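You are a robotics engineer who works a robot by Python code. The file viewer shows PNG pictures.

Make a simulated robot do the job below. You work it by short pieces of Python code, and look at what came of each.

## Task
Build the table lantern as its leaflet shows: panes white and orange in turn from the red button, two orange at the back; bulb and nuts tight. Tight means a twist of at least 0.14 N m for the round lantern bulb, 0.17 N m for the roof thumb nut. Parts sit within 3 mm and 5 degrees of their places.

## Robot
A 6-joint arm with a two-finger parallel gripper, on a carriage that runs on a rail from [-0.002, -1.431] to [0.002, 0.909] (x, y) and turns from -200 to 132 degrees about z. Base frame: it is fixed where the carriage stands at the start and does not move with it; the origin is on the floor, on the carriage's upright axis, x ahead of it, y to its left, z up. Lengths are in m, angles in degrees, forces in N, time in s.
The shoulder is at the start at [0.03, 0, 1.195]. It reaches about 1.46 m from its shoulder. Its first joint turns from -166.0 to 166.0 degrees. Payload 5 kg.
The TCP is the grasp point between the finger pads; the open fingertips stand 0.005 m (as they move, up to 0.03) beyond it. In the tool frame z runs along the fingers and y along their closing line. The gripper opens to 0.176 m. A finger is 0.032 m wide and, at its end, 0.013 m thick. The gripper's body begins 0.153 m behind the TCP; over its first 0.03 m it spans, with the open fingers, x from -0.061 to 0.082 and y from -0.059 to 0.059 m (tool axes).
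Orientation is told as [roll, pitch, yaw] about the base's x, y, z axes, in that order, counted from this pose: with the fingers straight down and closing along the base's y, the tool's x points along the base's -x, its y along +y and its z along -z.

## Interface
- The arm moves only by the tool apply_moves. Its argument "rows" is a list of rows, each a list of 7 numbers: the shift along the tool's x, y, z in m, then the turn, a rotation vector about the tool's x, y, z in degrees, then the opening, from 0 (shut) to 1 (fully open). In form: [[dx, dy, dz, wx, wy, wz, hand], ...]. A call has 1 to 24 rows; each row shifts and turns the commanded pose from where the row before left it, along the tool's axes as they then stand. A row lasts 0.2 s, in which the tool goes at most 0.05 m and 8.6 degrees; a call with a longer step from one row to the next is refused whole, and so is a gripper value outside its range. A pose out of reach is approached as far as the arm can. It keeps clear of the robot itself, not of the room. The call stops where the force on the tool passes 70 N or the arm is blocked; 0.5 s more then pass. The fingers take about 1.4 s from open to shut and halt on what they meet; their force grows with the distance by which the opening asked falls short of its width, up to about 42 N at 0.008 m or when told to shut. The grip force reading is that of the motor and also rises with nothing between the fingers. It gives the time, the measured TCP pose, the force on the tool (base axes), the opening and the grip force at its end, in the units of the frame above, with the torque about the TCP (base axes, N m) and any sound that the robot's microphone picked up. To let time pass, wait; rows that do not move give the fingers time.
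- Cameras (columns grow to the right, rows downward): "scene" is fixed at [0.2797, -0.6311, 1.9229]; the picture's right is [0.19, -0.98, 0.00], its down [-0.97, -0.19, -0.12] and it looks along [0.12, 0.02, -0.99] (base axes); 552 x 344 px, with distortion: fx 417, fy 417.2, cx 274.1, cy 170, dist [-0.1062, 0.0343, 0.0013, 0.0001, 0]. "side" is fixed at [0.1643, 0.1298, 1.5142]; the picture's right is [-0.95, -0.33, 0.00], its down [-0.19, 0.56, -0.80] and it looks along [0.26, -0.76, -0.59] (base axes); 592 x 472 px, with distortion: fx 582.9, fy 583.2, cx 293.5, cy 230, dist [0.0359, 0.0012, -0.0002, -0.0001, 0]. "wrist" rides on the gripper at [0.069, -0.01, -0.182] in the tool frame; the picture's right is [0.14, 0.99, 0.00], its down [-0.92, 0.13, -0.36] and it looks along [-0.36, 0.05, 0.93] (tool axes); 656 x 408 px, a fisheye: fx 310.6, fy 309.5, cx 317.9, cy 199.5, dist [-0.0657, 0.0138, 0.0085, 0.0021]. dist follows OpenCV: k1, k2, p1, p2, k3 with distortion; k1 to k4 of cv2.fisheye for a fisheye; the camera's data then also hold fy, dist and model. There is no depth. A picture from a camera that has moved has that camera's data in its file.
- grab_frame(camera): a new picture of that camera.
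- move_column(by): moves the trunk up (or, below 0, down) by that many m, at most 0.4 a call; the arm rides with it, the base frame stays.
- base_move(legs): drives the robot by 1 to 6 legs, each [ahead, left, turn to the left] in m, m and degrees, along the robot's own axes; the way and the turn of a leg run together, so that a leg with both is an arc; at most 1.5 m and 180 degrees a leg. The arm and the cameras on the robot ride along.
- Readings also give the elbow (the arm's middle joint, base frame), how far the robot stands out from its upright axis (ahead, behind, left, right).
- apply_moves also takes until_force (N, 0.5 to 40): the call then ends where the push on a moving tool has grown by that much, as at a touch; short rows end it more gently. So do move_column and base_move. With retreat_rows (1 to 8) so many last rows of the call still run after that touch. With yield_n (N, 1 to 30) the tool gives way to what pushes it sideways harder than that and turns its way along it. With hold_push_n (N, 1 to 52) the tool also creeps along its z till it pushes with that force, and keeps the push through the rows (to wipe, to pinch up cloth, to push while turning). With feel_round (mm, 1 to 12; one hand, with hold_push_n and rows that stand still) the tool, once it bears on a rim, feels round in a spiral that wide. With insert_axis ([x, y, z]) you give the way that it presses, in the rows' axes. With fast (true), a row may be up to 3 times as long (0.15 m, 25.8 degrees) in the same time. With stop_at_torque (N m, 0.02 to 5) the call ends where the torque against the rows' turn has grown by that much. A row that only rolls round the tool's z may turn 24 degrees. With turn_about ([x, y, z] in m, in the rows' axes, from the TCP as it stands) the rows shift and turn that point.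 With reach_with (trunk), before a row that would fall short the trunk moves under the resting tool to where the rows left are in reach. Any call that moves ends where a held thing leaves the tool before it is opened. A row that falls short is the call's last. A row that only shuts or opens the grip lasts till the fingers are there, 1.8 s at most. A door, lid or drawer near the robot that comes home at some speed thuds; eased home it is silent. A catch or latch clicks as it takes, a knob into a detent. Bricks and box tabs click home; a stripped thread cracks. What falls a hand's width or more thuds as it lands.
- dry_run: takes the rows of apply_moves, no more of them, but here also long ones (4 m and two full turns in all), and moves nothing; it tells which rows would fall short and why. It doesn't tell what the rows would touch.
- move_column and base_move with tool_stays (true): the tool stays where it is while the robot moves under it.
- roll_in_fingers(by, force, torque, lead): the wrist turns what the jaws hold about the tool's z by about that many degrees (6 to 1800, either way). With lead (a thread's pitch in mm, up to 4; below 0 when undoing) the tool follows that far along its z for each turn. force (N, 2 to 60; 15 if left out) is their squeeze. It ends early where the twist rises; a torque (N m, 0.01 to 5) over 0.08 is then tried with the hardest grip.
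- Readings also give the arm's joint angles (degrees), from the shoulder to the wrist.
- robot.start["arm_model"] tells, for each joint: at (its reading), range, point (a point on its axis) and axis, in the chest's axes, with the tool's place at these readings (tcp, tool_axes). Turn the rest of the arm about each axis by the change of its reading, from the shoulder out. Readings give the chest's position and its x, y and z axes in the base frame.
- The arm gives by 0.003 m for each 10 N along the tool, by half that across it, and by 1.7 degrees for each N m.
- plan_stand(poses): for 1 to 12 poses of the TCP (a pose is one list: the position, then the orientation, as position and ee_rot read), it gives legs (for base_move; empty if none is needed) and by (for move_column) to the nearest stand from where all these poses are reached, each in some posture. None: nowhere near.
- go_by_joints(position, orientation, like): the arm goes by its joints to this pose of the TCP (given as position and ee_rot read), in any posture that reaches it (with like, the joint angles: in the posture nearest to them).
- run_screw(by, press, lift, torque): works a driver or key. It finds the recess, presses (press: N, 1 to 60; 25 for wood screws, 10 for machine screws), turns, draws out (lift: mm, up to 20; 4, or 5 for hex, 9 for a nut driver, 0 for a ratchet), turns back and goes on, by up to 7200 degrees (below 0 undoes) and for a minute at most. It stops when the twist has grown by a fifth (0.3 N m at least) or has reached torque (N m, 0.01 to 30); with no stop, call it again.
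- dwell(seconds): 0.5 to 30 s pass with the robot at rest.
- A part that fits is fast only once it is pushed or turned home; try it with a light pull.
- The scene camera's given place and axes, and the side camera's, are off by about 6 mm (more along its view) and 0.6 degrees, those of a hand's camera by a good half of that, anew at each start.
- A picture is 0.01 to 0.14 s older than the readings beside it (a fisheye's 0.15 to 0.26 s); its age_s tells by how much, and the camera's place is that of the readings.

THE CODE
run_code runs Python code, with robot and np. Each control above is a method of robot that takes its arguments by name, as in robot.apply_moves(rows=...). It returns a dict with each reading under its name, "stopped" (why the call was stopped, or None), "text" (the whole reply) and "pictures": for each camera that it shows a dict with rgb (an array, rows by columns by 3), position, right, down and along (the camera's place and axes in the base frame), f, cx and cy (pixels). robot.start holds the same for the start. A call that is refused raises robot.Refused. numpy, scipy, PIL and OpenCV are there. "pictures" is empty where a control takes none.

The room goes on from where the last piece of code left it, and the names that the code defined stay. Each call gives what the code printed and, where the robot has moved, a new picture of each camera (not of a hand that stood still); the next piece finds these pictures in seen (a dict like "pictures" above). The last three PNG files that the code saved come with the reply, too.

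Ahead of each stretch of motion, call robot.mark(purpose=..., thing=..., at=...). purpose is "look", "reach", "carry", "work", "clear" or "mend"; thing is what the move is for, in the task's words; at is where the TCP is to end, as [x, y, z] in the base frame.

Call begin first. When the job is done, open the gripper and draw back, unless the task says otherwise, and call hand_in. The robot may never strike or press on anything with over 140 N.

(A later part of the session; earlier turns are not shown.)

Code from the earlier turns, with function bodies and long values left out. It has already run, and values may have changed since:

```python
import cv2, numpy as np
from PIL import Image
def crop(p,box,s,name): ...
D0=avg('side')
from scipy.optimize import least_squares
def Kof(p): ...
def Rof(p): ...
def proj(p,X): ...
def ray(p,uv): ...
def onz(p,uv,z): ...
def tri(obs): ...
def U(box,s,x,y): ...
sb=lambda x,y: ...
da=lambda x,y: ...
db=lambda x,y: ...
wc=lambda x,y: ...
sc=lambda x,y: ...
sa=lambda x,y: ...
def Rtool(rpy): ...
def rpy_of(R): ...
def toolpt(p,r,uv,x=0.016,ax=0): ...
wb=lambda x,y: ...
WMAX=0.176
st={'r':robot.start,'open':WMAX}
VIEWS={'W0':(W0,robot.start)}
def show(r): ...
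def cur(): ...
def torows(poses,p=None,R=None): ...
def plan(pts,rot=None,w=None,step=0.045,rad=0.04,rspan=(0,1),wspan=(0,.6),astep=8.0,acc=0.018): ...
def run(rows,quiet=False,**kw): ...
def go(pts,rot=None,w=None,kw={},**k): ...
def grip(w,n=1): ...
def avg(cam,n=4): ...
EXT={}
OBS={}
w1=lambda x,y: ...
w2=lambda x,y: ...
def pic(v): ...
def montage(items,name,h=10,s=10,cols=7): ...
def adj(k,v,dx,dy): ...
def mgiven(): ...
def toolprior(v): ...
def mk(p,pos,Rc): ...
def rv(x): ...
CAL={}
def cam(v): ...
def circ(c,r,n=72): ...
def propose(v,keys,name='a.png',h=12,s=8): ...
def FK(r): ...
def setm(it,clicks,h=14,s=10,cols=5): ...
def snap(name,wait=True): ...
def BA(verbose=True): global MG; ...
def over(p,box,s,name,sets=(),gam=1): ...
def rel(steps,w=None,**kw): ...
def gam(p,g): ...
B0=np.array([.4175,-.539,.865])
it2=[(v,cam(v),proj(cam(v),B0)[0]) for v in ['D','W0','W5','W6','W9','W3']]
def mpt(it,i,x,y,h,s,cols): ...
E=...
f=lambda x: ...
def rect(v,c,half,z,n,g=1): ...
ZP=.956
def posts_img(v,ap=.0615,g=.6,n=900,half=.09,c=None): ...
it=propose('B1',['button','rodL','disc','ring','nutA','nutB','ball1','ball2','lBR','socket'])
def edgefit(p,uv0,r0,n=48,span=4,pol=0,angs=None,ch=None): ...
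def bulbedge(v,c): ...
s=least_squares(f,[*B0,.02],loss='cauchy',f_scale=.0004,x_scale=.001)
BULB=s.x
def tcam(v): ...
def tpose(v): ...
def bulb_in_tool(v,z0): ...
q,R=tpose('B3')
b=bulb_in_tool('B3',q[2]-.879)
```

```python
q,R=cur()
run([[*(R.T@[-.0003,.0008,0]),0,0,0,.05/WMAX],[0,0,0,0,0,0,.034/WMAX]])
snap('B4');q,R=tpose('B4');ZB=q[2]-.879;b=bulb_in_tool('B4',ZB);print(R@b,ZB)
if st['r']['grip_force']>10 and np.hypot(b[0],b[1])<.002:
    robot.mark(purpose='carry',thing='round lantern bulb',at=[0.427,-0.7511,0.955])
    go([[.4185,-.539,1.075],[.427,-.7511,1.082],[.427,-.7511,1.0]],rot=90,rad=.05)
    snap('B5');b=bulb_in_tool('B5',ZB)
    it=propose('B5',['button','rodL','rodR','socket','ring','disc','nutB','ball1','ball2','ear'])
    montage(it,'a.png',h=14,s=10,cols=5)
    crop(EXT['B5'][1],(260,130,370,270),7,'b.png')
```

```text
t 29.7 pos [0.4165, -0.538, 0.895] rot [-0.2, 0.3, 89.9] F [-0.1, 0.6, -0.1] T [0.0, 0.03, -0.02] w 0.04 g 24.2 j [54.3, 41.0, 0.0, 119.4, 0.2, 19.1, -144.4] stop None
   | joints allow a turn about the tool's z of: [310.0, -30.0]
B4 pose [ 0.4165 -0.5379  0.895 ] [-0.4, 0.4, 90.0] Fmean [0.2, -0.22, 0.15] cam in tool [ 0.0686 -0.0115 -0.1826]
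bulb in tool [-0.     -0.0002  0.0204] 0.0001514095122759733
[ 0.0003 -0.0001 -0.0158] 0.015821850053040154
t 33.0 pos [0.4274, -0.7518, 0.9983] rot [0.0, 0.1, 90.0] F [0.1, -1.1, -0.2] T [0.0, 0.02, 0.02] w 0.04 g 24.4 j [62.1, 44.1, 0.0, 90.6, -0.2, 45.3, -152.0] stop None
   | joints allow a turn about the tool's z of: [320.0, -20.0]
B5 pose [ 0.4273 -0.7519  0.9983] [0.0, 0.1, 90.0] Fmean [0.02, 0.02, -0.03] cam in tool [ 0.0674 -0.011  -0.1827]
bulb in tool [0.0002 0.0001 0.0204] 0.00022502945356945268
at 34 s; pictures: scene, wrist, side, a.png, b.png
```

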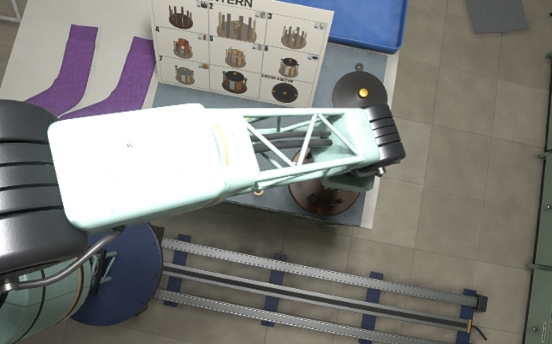

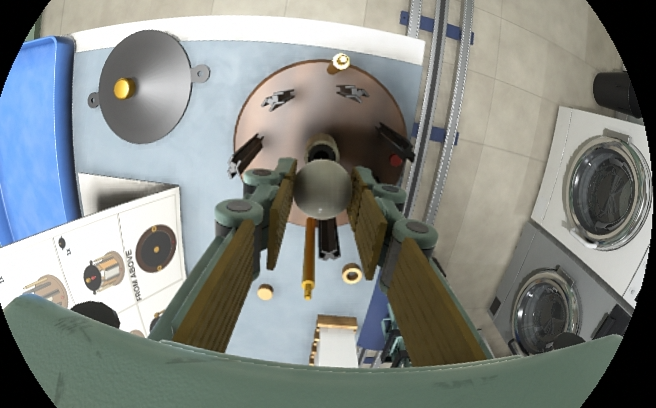

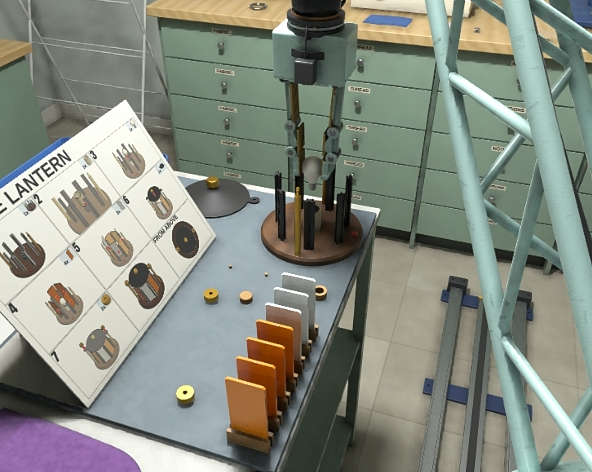

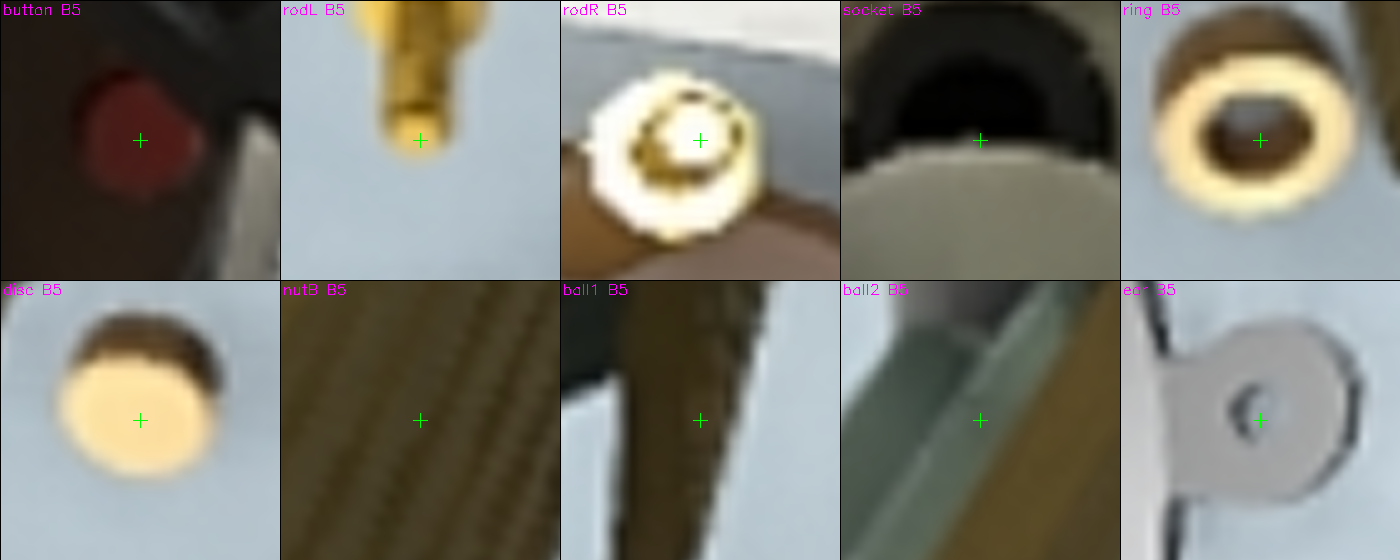

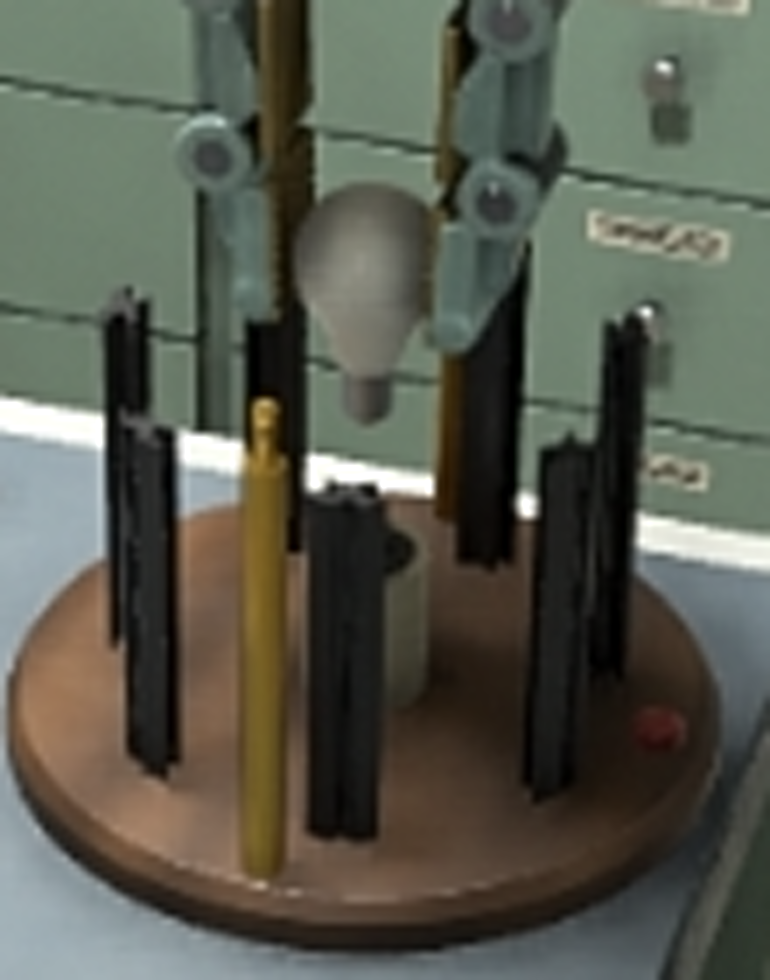

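```python
setm(it,[(140,140),(416,134),(693,133),(972,134),(1256,133),(137,415),None,None,None,(1258,413)])
BA(False);print({k:CAL['X'][k] for k in ['socket','rodL','rodR','button','ear']})
CX=((CAL['X']['rodL']+CAL['X']['rodR']+CAL['X']['socket'])/3)[:2];q,R=tpose('B5')
tip=q+R@[0.0001,0,ZB+.047];d=CX-tip[:2];print(CX,tip,d)
over(mk(EXT['B5'][1],CAL['C']['D']['position'],Rof(CAL['C']['D']).T),(290,150,340,220),12,'b.png',[circ(tip,.005,16),circ(tip+[0,0,.002],.007,16),circ(tip+[0,0,.047],.02,30)])
dz=tip[2]-.8965
rel([[d[0]/2,d[1]/2,-dz*.15],[d[0]/2,d[1]/2,-dz*.3],[0,0,-dz*.25],[0,0,-dz*.15],[0,0,-dz*.1],[0,0,-dz*.05]])
snap('B6')
it=propose('B6',['button','rodL','rodR','ring','disc','ear'])
montage(it,'a.png',h=14,s=10,cols=5)
```

```text
rms 0.469200375425566 0.6752227532455948 tm [ 0.0692 -0.0123 -0.1818] sd [0.0004 0.0002 0.0013] dR [-0.1239 -0.2654  0.36  ] 
fing [0.0006 0.0152 0.0163 0.0187 0.0443 0.0166 0.0195 0.0952 0.005  0.0306]
W0 true-read [-0.0005  0.001   0.0002] [ 0.07 -0.02 -0.05]
W1 true-read [-0.001   0.0013  0.0006] [-0.23  0.09  0.04]
W2 true-read [-0.0003  0.0012 -0.0001] [ 0.01  0.29 -0.01]
W3 true-read [-0.0003  0.0005 -0.0003] [0.06 0.14 0.02]
W4 true-read [ 0.0003 -0.0007  0.0045] [ 0.39  0.   -0.46]
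W5 true-read [-0.0004 -0.0008  0.0002] [-0.01 -0.07  0.01]
W6 true-read [ 0.0008  0.0005 -0.0001] [-0.05 -0.04  0.03]
W8 true-read [ 0.0002 -0.0001 -0.0006] [-0.01 -0.03 -0.01]
W9 true-read [-0.0004 -0.0006  0.0002] [-0.02  0.04 -0.02]
B1 true-read [ 0.0002 -0.0001 -0.0001] [-0.07  0.09  0.03]
B5 true-read [ 0.0004  0.0005 -0.    ] [ 0.07 -0.07  0.03]
{'socket': array([ 0.4273, -0.751 ,  0.8917]), 'rodL': array([ 0.4273, -0.6632,  0.9909]), 'rodR': array([ 0.4272, -0.8389,  0.9909]), 'button': array([ 0.3436, -0.7511,  0.8534]), 'ear': array([ 0.5777, -0.8237,  0.835 ])}
[ 0.4273 -0.751 ] [ 0.4276 -0.7515  0.9355] [-0.0003  0.0005]
t 35.0 pos [0.4282, -0.7509, 0.9613] rot [0.0, 0.1, 90.0] F [-0.2, -1.1, -0.2] T [0.02, 0.01, 0.01] w 0.04 g 24.3 j [62.1, 46.2, 0.0, 91.5, -0.1, 42.4, -151.9] stop None
   | joints allow a turn about the tool's z of: [320.0, -20.0]
B6 pose [ 0.4282 -0.7509  0.9613] [0.0, 0.1, 90.0] Fmean [0.16, -0.1, -0.1] cam in tool [ 0.068  -0.0095 -0.1837]
at 36 s; pictures: scene, wrist, side, b.png, a.png
```

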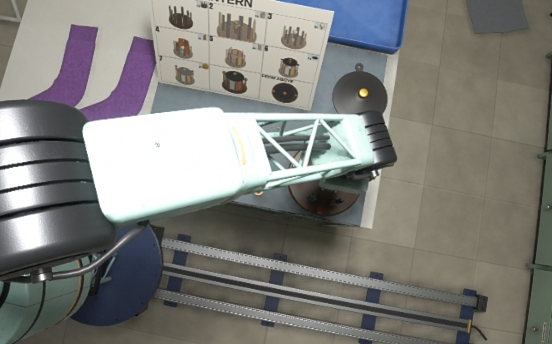

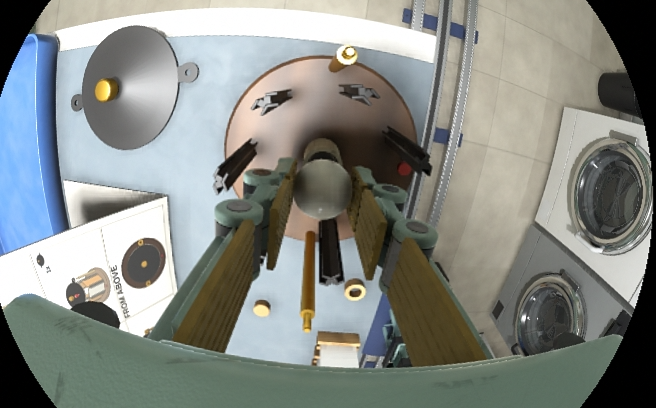

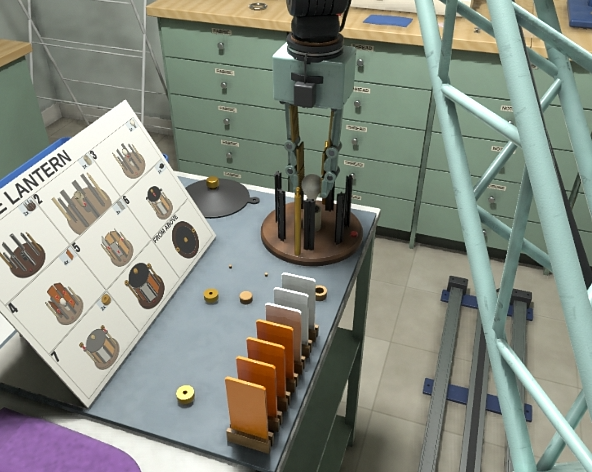

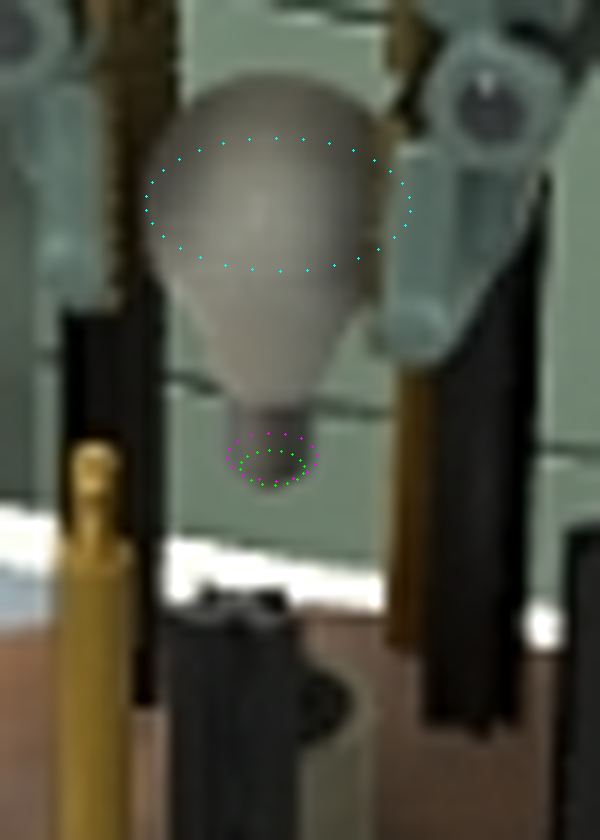

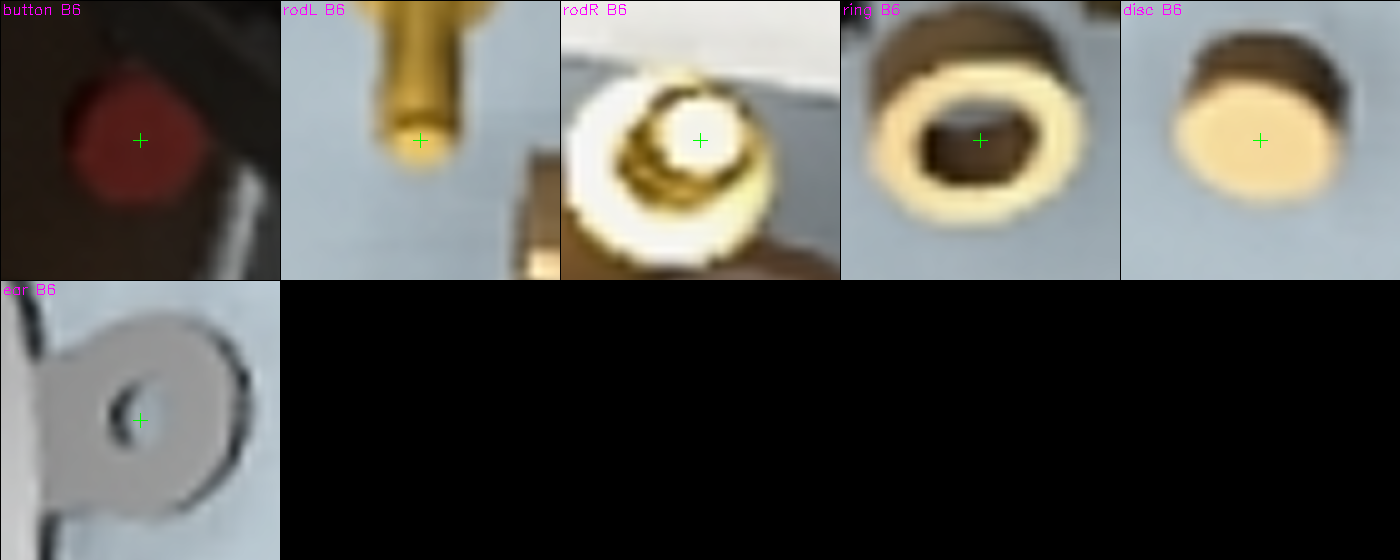

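```python
setm(it,[(139,141),(419,146),(700,134),(978,141),(1257,140),(139,416)])
def locate(v):
    q0,Rr=toolprior(v);ks=[k for k in CAL['X'] if v in OBS.get(k,{})];X=np.array([CAL['X'][k] for k in ks]);uv=np.array([OBS[k][v] for k in ks])
    def C(x):
        R=rv(x[3:])@Rr;q=q0+x[:3];return mk(VIEWS[v][0],q+R@CAL['tm'],R@CAL['Rm']),q,R
    s=least_squares(lambda x:np.r_[((proj(C(x)[0],X)-uv)/.3).ravel(),x[:3]/.0006,x[3:]/np.radians(.07)],np.zeros(6),x_scale=.001)
    c,q,R=C(s.x);CAL['C'][v]=c;CAL['T'][v]=(q,R);print(v,'true',q,rpy_of(R),'rms',s.fun[:-6].std()*.3);return q,R
q,R=locate('B6');tip=q+R@[0.0001,0,ZB+.047];d=CX-tip[:2];print(tip,d)
rel([[d[0],d[1],-.002]]+[[0,0,-.002]]*9,until_force=4)
snap('B7')
crop(EXT['B7'][1],(280,150,350,250),9,'b.png');bulb_in_tool('B7',ZB)
```

```text
B6 true [ 0.4279 -0.7506  0.961 ] [ 0.0827 -0.003  90.0349] rms 0.13121928703026153
[ 0.4278 -0.7507  0.8982] [-0.0005 -0.0003]
t 37.5 pos [0.4268, -0.7516, 0.9503] rot [0.1, 0.1, 90.0] F [-0.6, -0.5, -0.4] T [0.04, 0.07, -0.01] w 0.04 g 24.3 j [62.1, 47.0, 0.0, 91.6, -0.3, 41.5, -151.8] stop stopped in row 7: the force on the tool changed by as much as was asked; the commanded pose now lies on the row's line, as far along as the tool got
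   | joints allow a turn about the tool's z of: [320.0, -20.0]
   | stopped in row 7: the force on the tool changed by as much as was asked; the commanded pose now lies on the row's line, as far along as the tool got
B7 pose [ 0.4269 -0.7515  0.9503] [0.3, 0.0, 90.0] Fmean [-2.01, -0.4, 0.12] cam in tool [ 0.068  -0.0095 -0.1829]
bulb in tool [ 0.0001 -0.0002  0.0205] 0.00021198738348663683
at 38 s; pictures: scene, wrist, side, b.png
```

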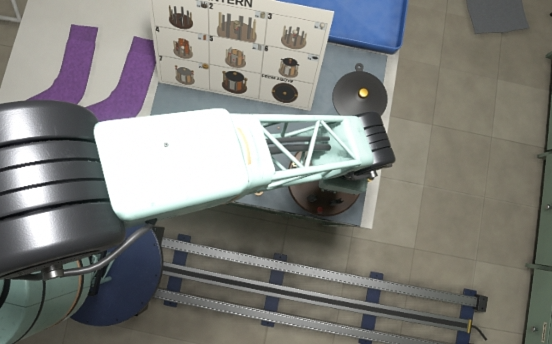

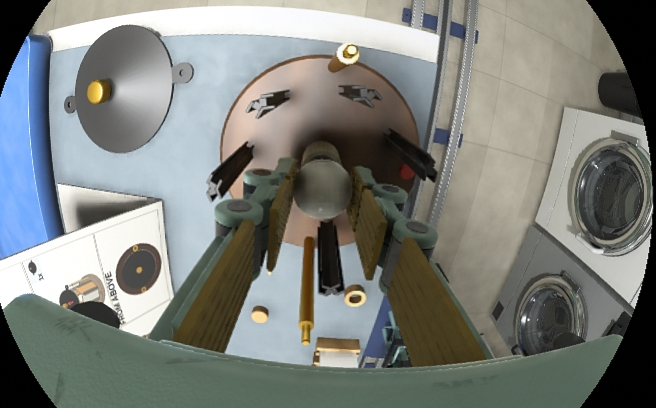

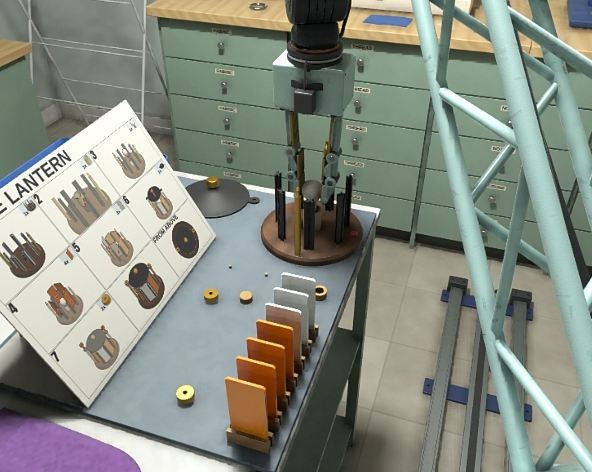

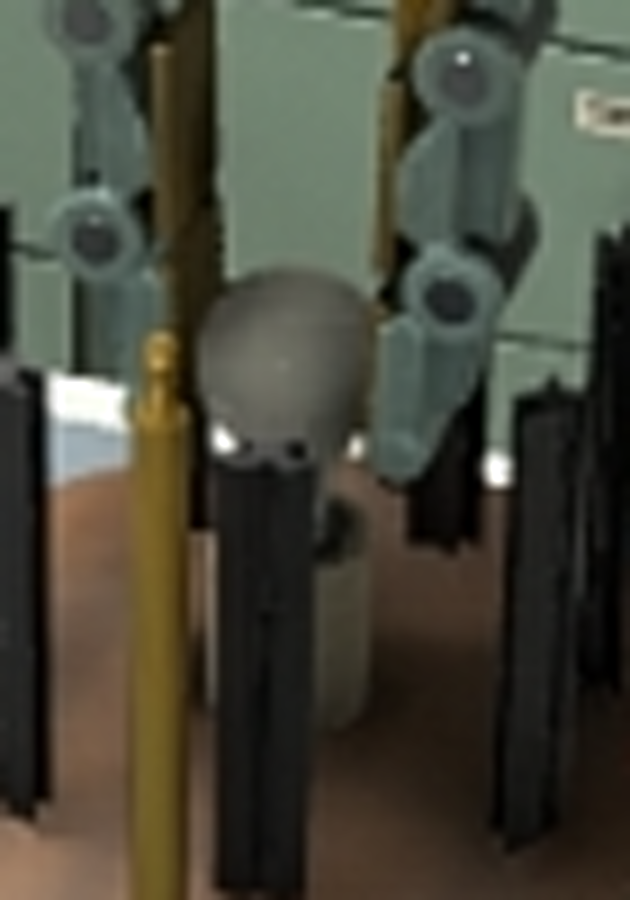

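```python
robot.mark(purpose='work',thing='round lantern bulb',at=[0.427,-0.751,0.944])
w=st['open']/WMAX
run([[0,0,0,0,0,12,w]]+[[0,0,0,0,0,23.5,w]]*12+[[0,0,0,0,0,6,w]],hold_push_n=4,stop_at_torque=0.15)
snap('B8')
crop(EXT['B8'][1],(280,150,350,250),9,'b.png');bulb_in_tool('B8',ZB)
```

```text
t 43.5 pos [0.4271, -0.7508, 0.9461] rot [0.2, 0.1, 150.0] F [-4.0, 0.2, 3.4] T [-0.05, 0.16, 0.0] w 0.04 g 24.2 j [62.1, 47.0, 0.0, 91.9, -0.1, 40.8, 147.9] stop None
   | joints allow a turn about the tool's z of: [20.0, -320.0]
B8 pose [ 0.4271 -0.7508  0.9461] [0.2, 0.2, 150.0] Fmean [-4.65, 0.45, 4.33] cam in tool [ 0.0687 -0.0087 -0.1841]
bulb in tool [-0.     -0.0001  0.0204] 0.00020628208850808662
at 44 s; pictures: scene, wrist, side, b.png
```

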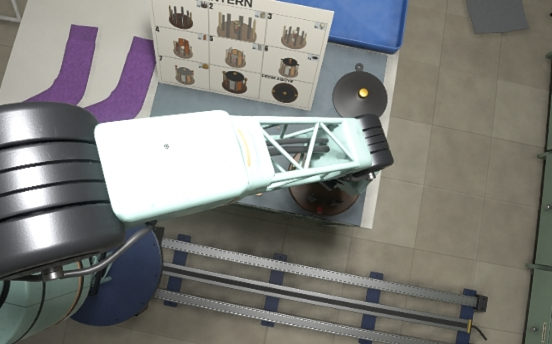

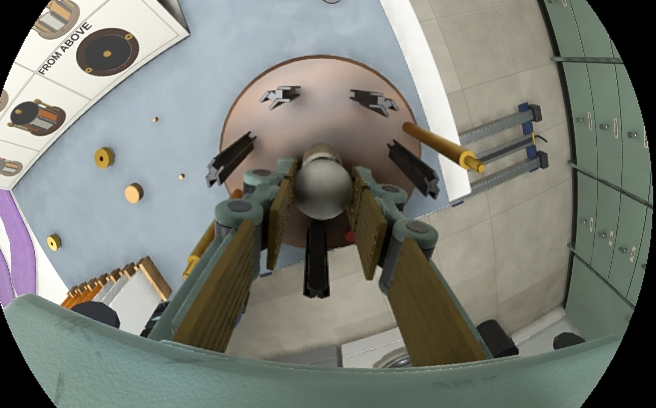

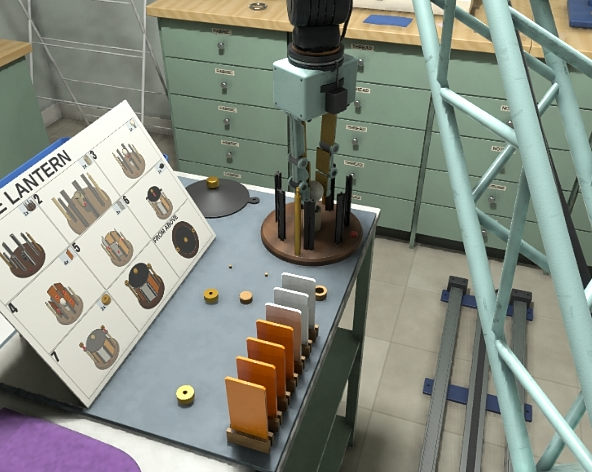

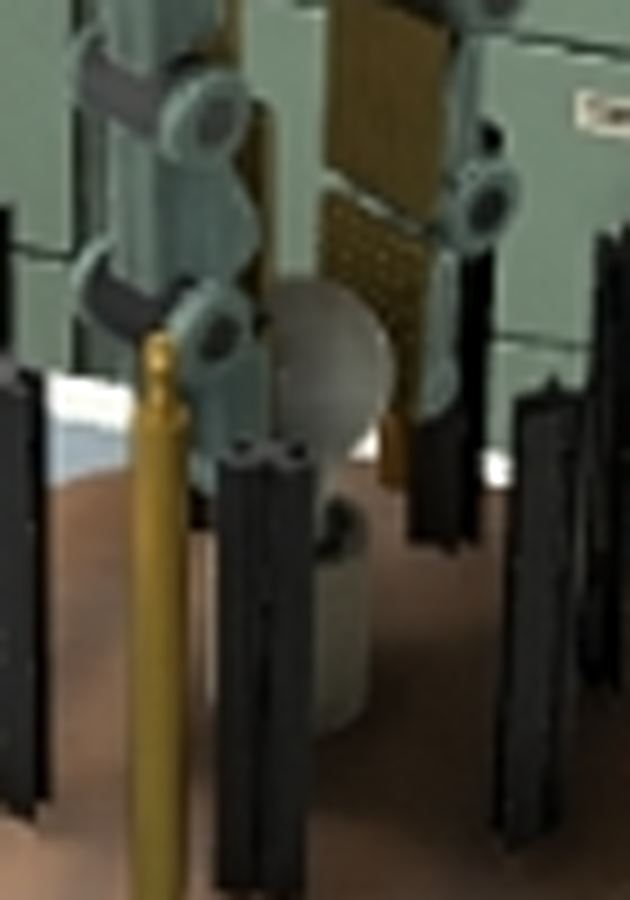

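```python
q,R=cur();w=.049/WMAX
run([[*(R.T@[-.0006,0,.001]),0,0,0,st['open']/WMAX],[0,0,0,0,0,0,w],[0,0,0,0,0,-12,w]]+[[0,0,0,0,0,-23.5,w]]*10+[[0,0,0,0,0,-8,w]])
snap('B9');print(bulb_in_tool('B9',ZB))
r=robot.roll_in_fingers(by=1080,force=20,torque=0.2,lead=2.8);st['r']=r;show(r);st['open']=r['gripper_width']
snap('B10');print(bulb_in_tool('B10',ZB))
crop(EXT['B10'][1],(280,150,350,250),9,'b.png')
```

```text
t 48.3 pos [0.4281, -0.7502, 0.9469] rot [0.1, -0.3, 45.1] F [0.5, 0.1, 0.2] T [-0.04, -0.05, -0.01] w 0.0485 g 0.1 j [62.2, 47.1, 0.0, 91.6, 0.2, 41.4, -107.4] stop None
   | joints allow a turn about the tool's z of: [280.0, -60.0]
B9 pose [ 0.4281 -0.7502  0.9468] [0.1, -0.3, 45.1] Fmean [-0.13, 0.06, -0.04] cam in tool [ 0.0693 -0.01   -0.1832]
bulb in tool [ 0.0006 -0.0003  0.0203] 0.0001942510178184996
[ 0.0006 -0.0003  0.0158]
t 82.7 pos [0.4264, -0.7525, 0.9405] rot [0.3, -0.6, -126.2] F [0.6, 0.1, 0.5] T [0.01, -0.05, 0.02] w 0.0584 g 0.0 j [62.1, 47.3, 0.0, 92.3, -0.5, 39.9, 64.5] stop the twist at the wrist rose to the torque asked for
   | mean force: [0.22, -0.19, 0.23]
   | fingers rolled: 767.0
   | strokes: 6
B10 pose [ 0.4264 -0.7525  0.9405] [0.3, -0.6, -126.2] Fmean [-0.08, 0.07, -0.52] cam in tool [ 0.0697 -0.0099 -0.1836]
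bulb in tool [ 0.     -0.0001  0.0204] 0.00015055483032800666
[ 0.     -0.0001  0.0158]
at 83 s; pictures: scene, wrist, side, b.png
```

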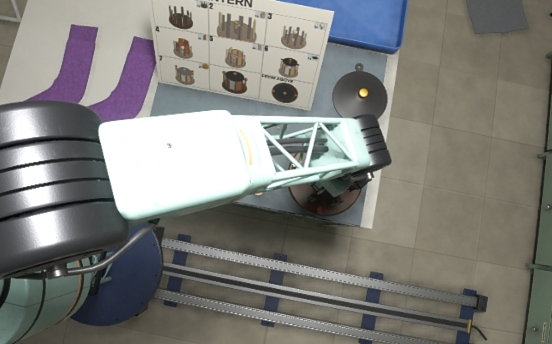

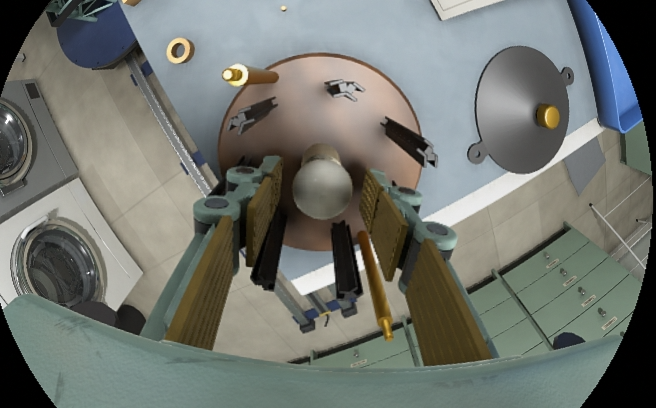

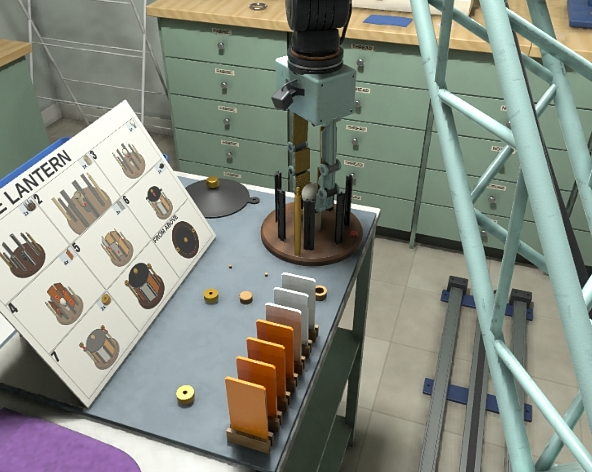

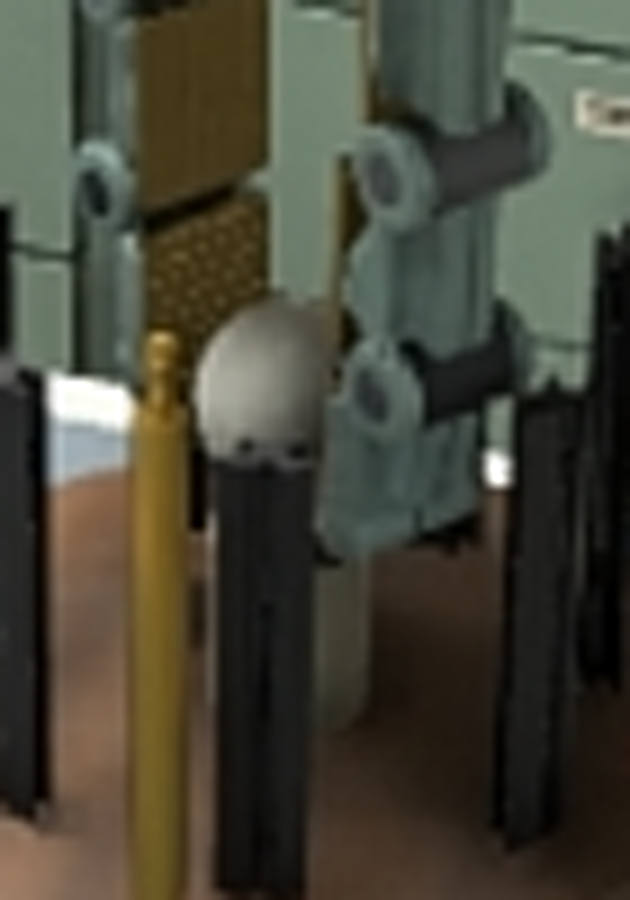

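```python
it=propose('B10',['rodL','rodR','ring','ball1','ear'])+propose('B8',['rodR','disc','nutB','nutA','ball1','ball2'])+propose('B2',['ring','nutB','ball1','ball2'])
montage(it,'a.png',h=14,s=10,cols=5)
def dcam(v): return mk(EXT[v][1],CAL['C']['D']['position'],Rof(CAL['C']['D']).T)
def scam(v): return mk(EXT[v][0],CAL['C']['S']['position'],Rof(CAL['C']['S']).T)
def diffD(v,box=(250,130,380,280),s=6,name='b.png'):
    a=D0['rgb'].astype(float).mean(2);b=EXT[v][1]['rgb'].astype(float).mean(2);crop(np.dstack([a,b,b]).astype(np.uint8),box,s,name)
diffD('B10')
ims=[rect(v,[.367,-.44],.07,.952,700) for v in ['B1','B2','W1','W2']]
Image.fromarray(np.vstack([np.hstack(ims[:2]),np.hstack(ims[2:])])).save('c.png')
```

```text
at 83 s; pictures: a.png, b.png, c.png
```

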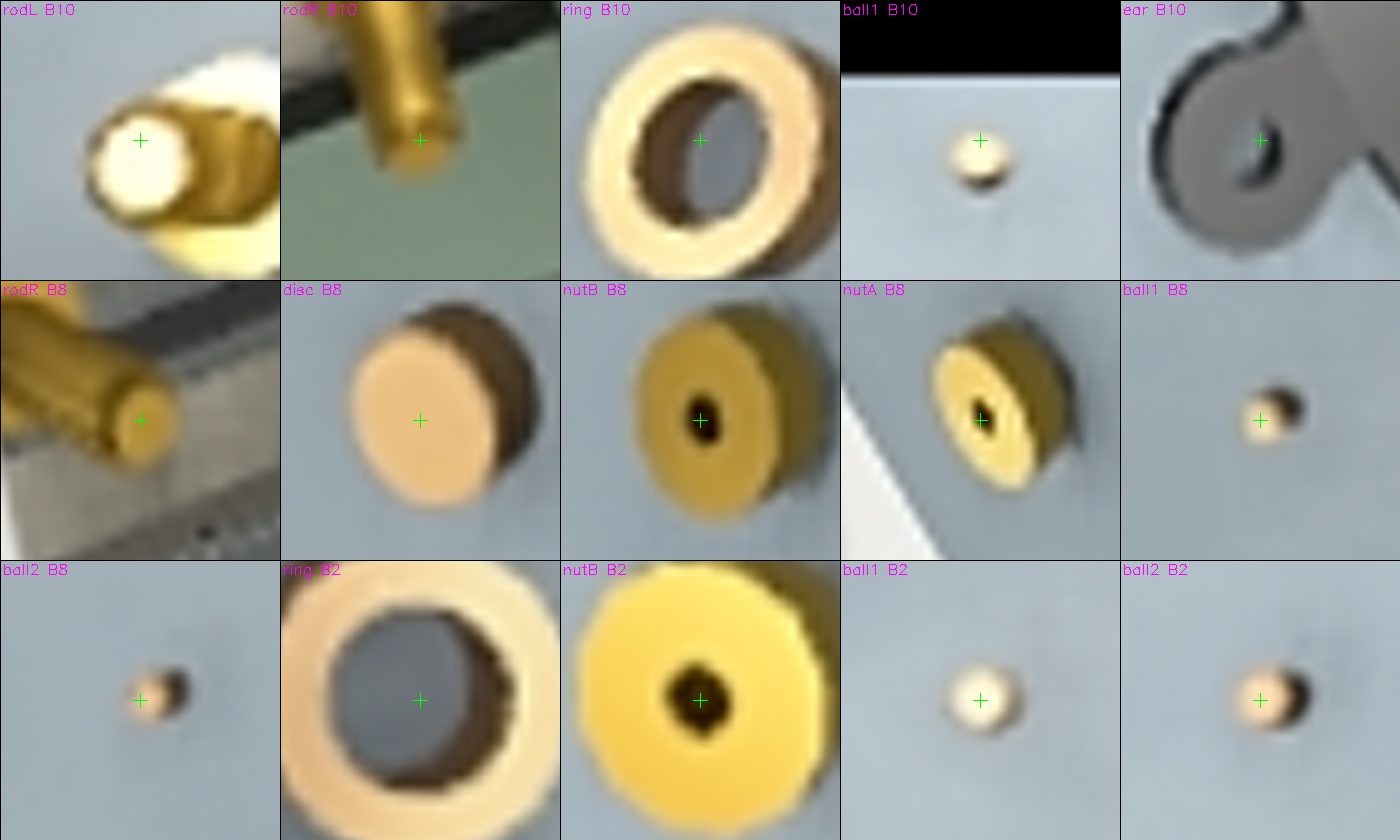

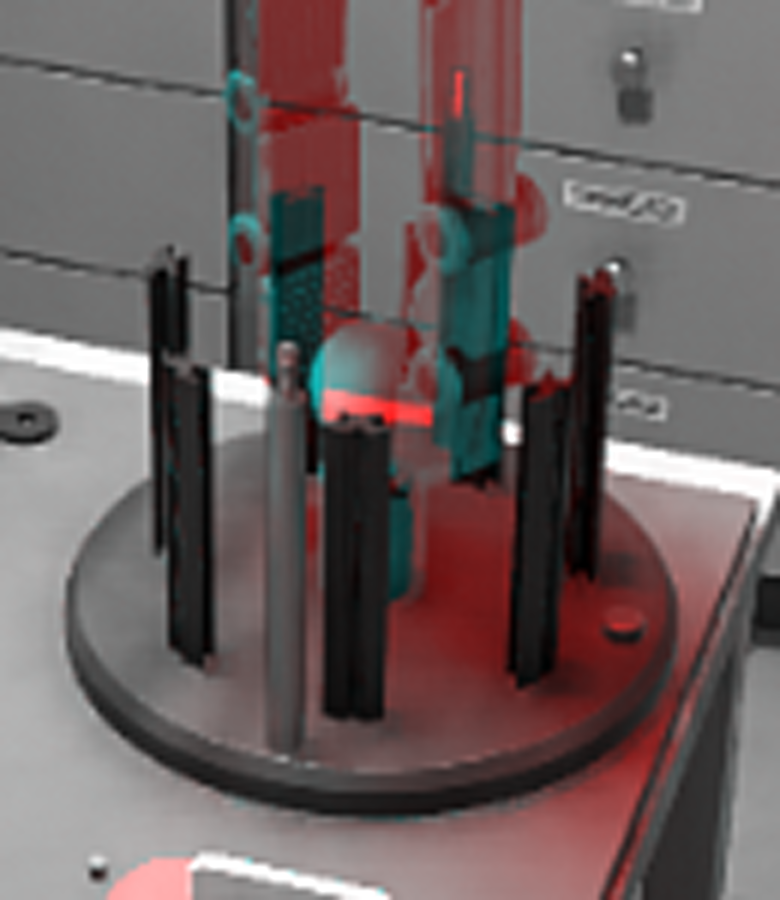

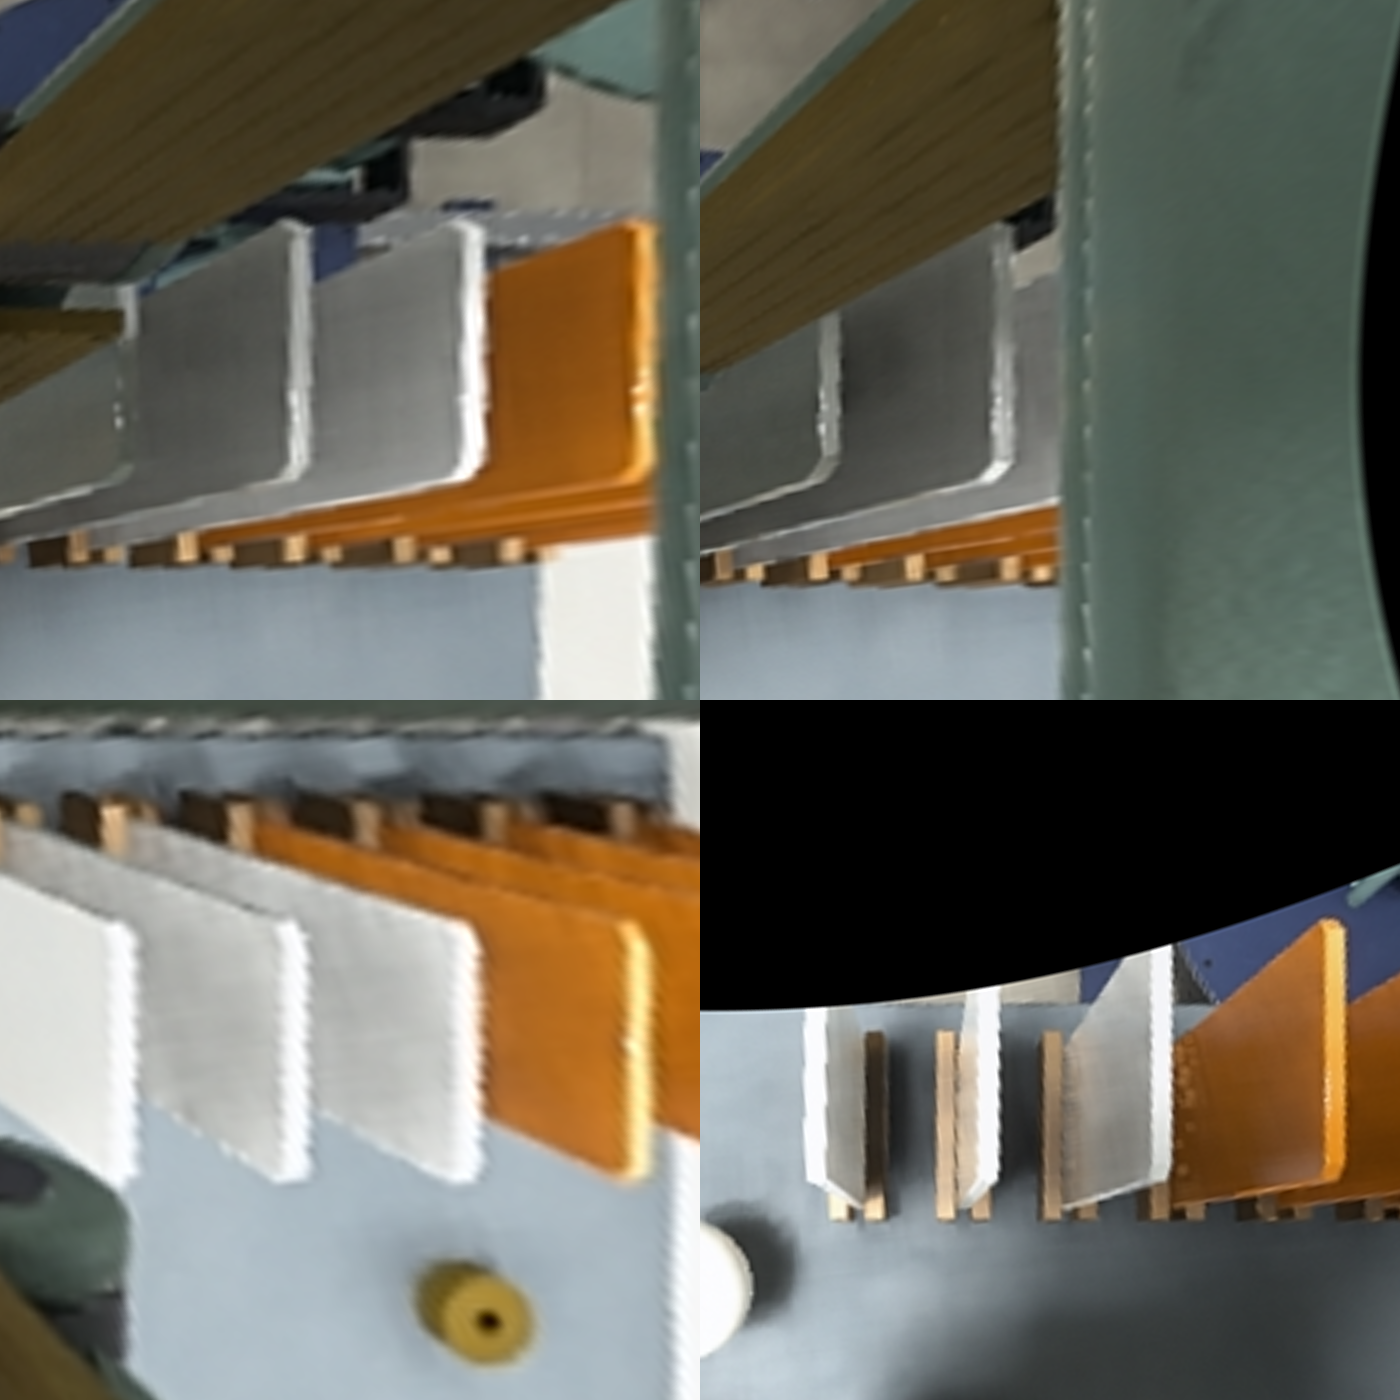

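```python
setm(it,[(141,163),(418,156),(700,153),(980,155),(1247,151),(144,422),(424,419),(704,419),(984,417),(1263,420),(147,698),(421,700),(699,700),(980,699),(1263,700)])
BA(False);print({k:CAL['X'][k] for k in ['socket','rodL','rodR','button','ear']})
CX=((CAL['X']['rodL']+CAL['X']['rodR']+CAL['X']['socket'])/3)[:2]
def slot(k):
    a=np.radians(180+k*360/7);n=np.array([np.cos(a),np.sin(a)]);return n,np.array([-n[1],n[0]])
def slotimg(v,k,z=None,s=16,g=.55,r0=.054,r1=.074,tw=.036,marks=(.064,)):
    z=ZP if z is None else z
    p=cam(v);n,t=slot(k);rr=np.arange(r0,r1,.001/s);tt=np.arange(-tw,tw,.001/s)
    X=CX+rr[:,None,None]*n+tt[None,:,None]*t;X=X.reshape(-1,2)
    uv=proj(p,np.c_[X,np.full(len(X),z)]).reshape(len(rr),len(tt),2).astype(np.float32)
    im=cv2.remap(gam(p,g)['rgb'],uv[...,0],uv[...,1],cv2.INTER_CUBIC)
    for m in marks: im[int(round((m-r0)*1000*s)),::6]=(0,255,0)
    for m in (-.027,.027): im[::6,int(round((m+tw)*1000*s))]=(0,255,0)
    cv2.putText(im,f'{v} {k}',(len(tt)//2,15),0,.5,(255,0,255));return im
Image.fromarray(np.vstack([slotimg('B8',3),slotimg('B7',2),slotimg('W9',0),slotimg('B10',-2)])).save('a.png')
Image.fromarray(np.vstack([slotimg('W9',-1),slotimg('W9',1),slotimg('B10',-3),slotimg('B8',2)])).save('b.png')
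```

```text
rms 0.4732392861650037 0.661352337835856 tm [ 0.0694 -0.0123 -0.1819] sd [0.0003 0.0002 0.0013] dR [-0.1123 -0.2282  0.3705] 
fing [0.0006 0.0154 0.0165 0.0187 0.0444 0.0168 0.0195 0.0952 0.005  0.0307]
W0 true-read [-0.0003  0.0009  0.0003] [ 0.05 -0.03 -0.06]
W1 true-read [-0.0007  0.0011  0.0006] [-0.24  0.12  0.02]
W2 true-read [ 0.0001  0.0009 -0.0002] [ 0.04  0.36 -0.02]
W3 true-read [-0.      0.0003 -0.0005] [0.09 0.22 0.01]
W4 true-read [ 0.0004 -0.0009  0.0046] [ 0.35 -0.01 -0.48]
W5 true-read [-0.0002 -0.001   0.0002] [-0.03 -0.07  0.  ]
W6 true-read [ 0.0009  0.0003 -0.0001] [-0.07 -0.04  0.03]
W8 true-read [ 0.0003 -0.0004 -0.0006] [-0.03 -0.03 -0.02]
W9 true-read [-0.0003 -0.0008  0.0002] [-0.05  0.04 -0.03]
B1 true-read [ 0.0002  0.     -0.0002] [-0.07  0.09  0.02]
B2 true-read [0.0003 0.0002 0.0005] [-0.03 -0.02  0.05]
B5 true-read [ 0.0002  0.0006 -0.    ] [ 0.08 -0.08  0.02]
B6 true-read [-0.0004  0.0003 -0.0002] [ 0.1  -0.11  0.02]
B8 true-read [-0.0001 -0.0003  0.0005] [-0.06 -0.01  0.02]
B10 true-read [0.0008 0.0011 0.0001] [0.1  0.1  0.06]
{'socket': array([ 0.4272, -0.7512,  0.8917]), 'rodL': array([ 0.4272, -0.6634,  0.991 ]), 'rodR': array([ 0.427 , -0.8391,  0.9911]), 'button': array([ 0.3434, -0.7513,  0.8533]), 'ear': array([ 0.5775, -0.8241,  0.8342])}
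at 83 s; pictures: a.png, b.png
```

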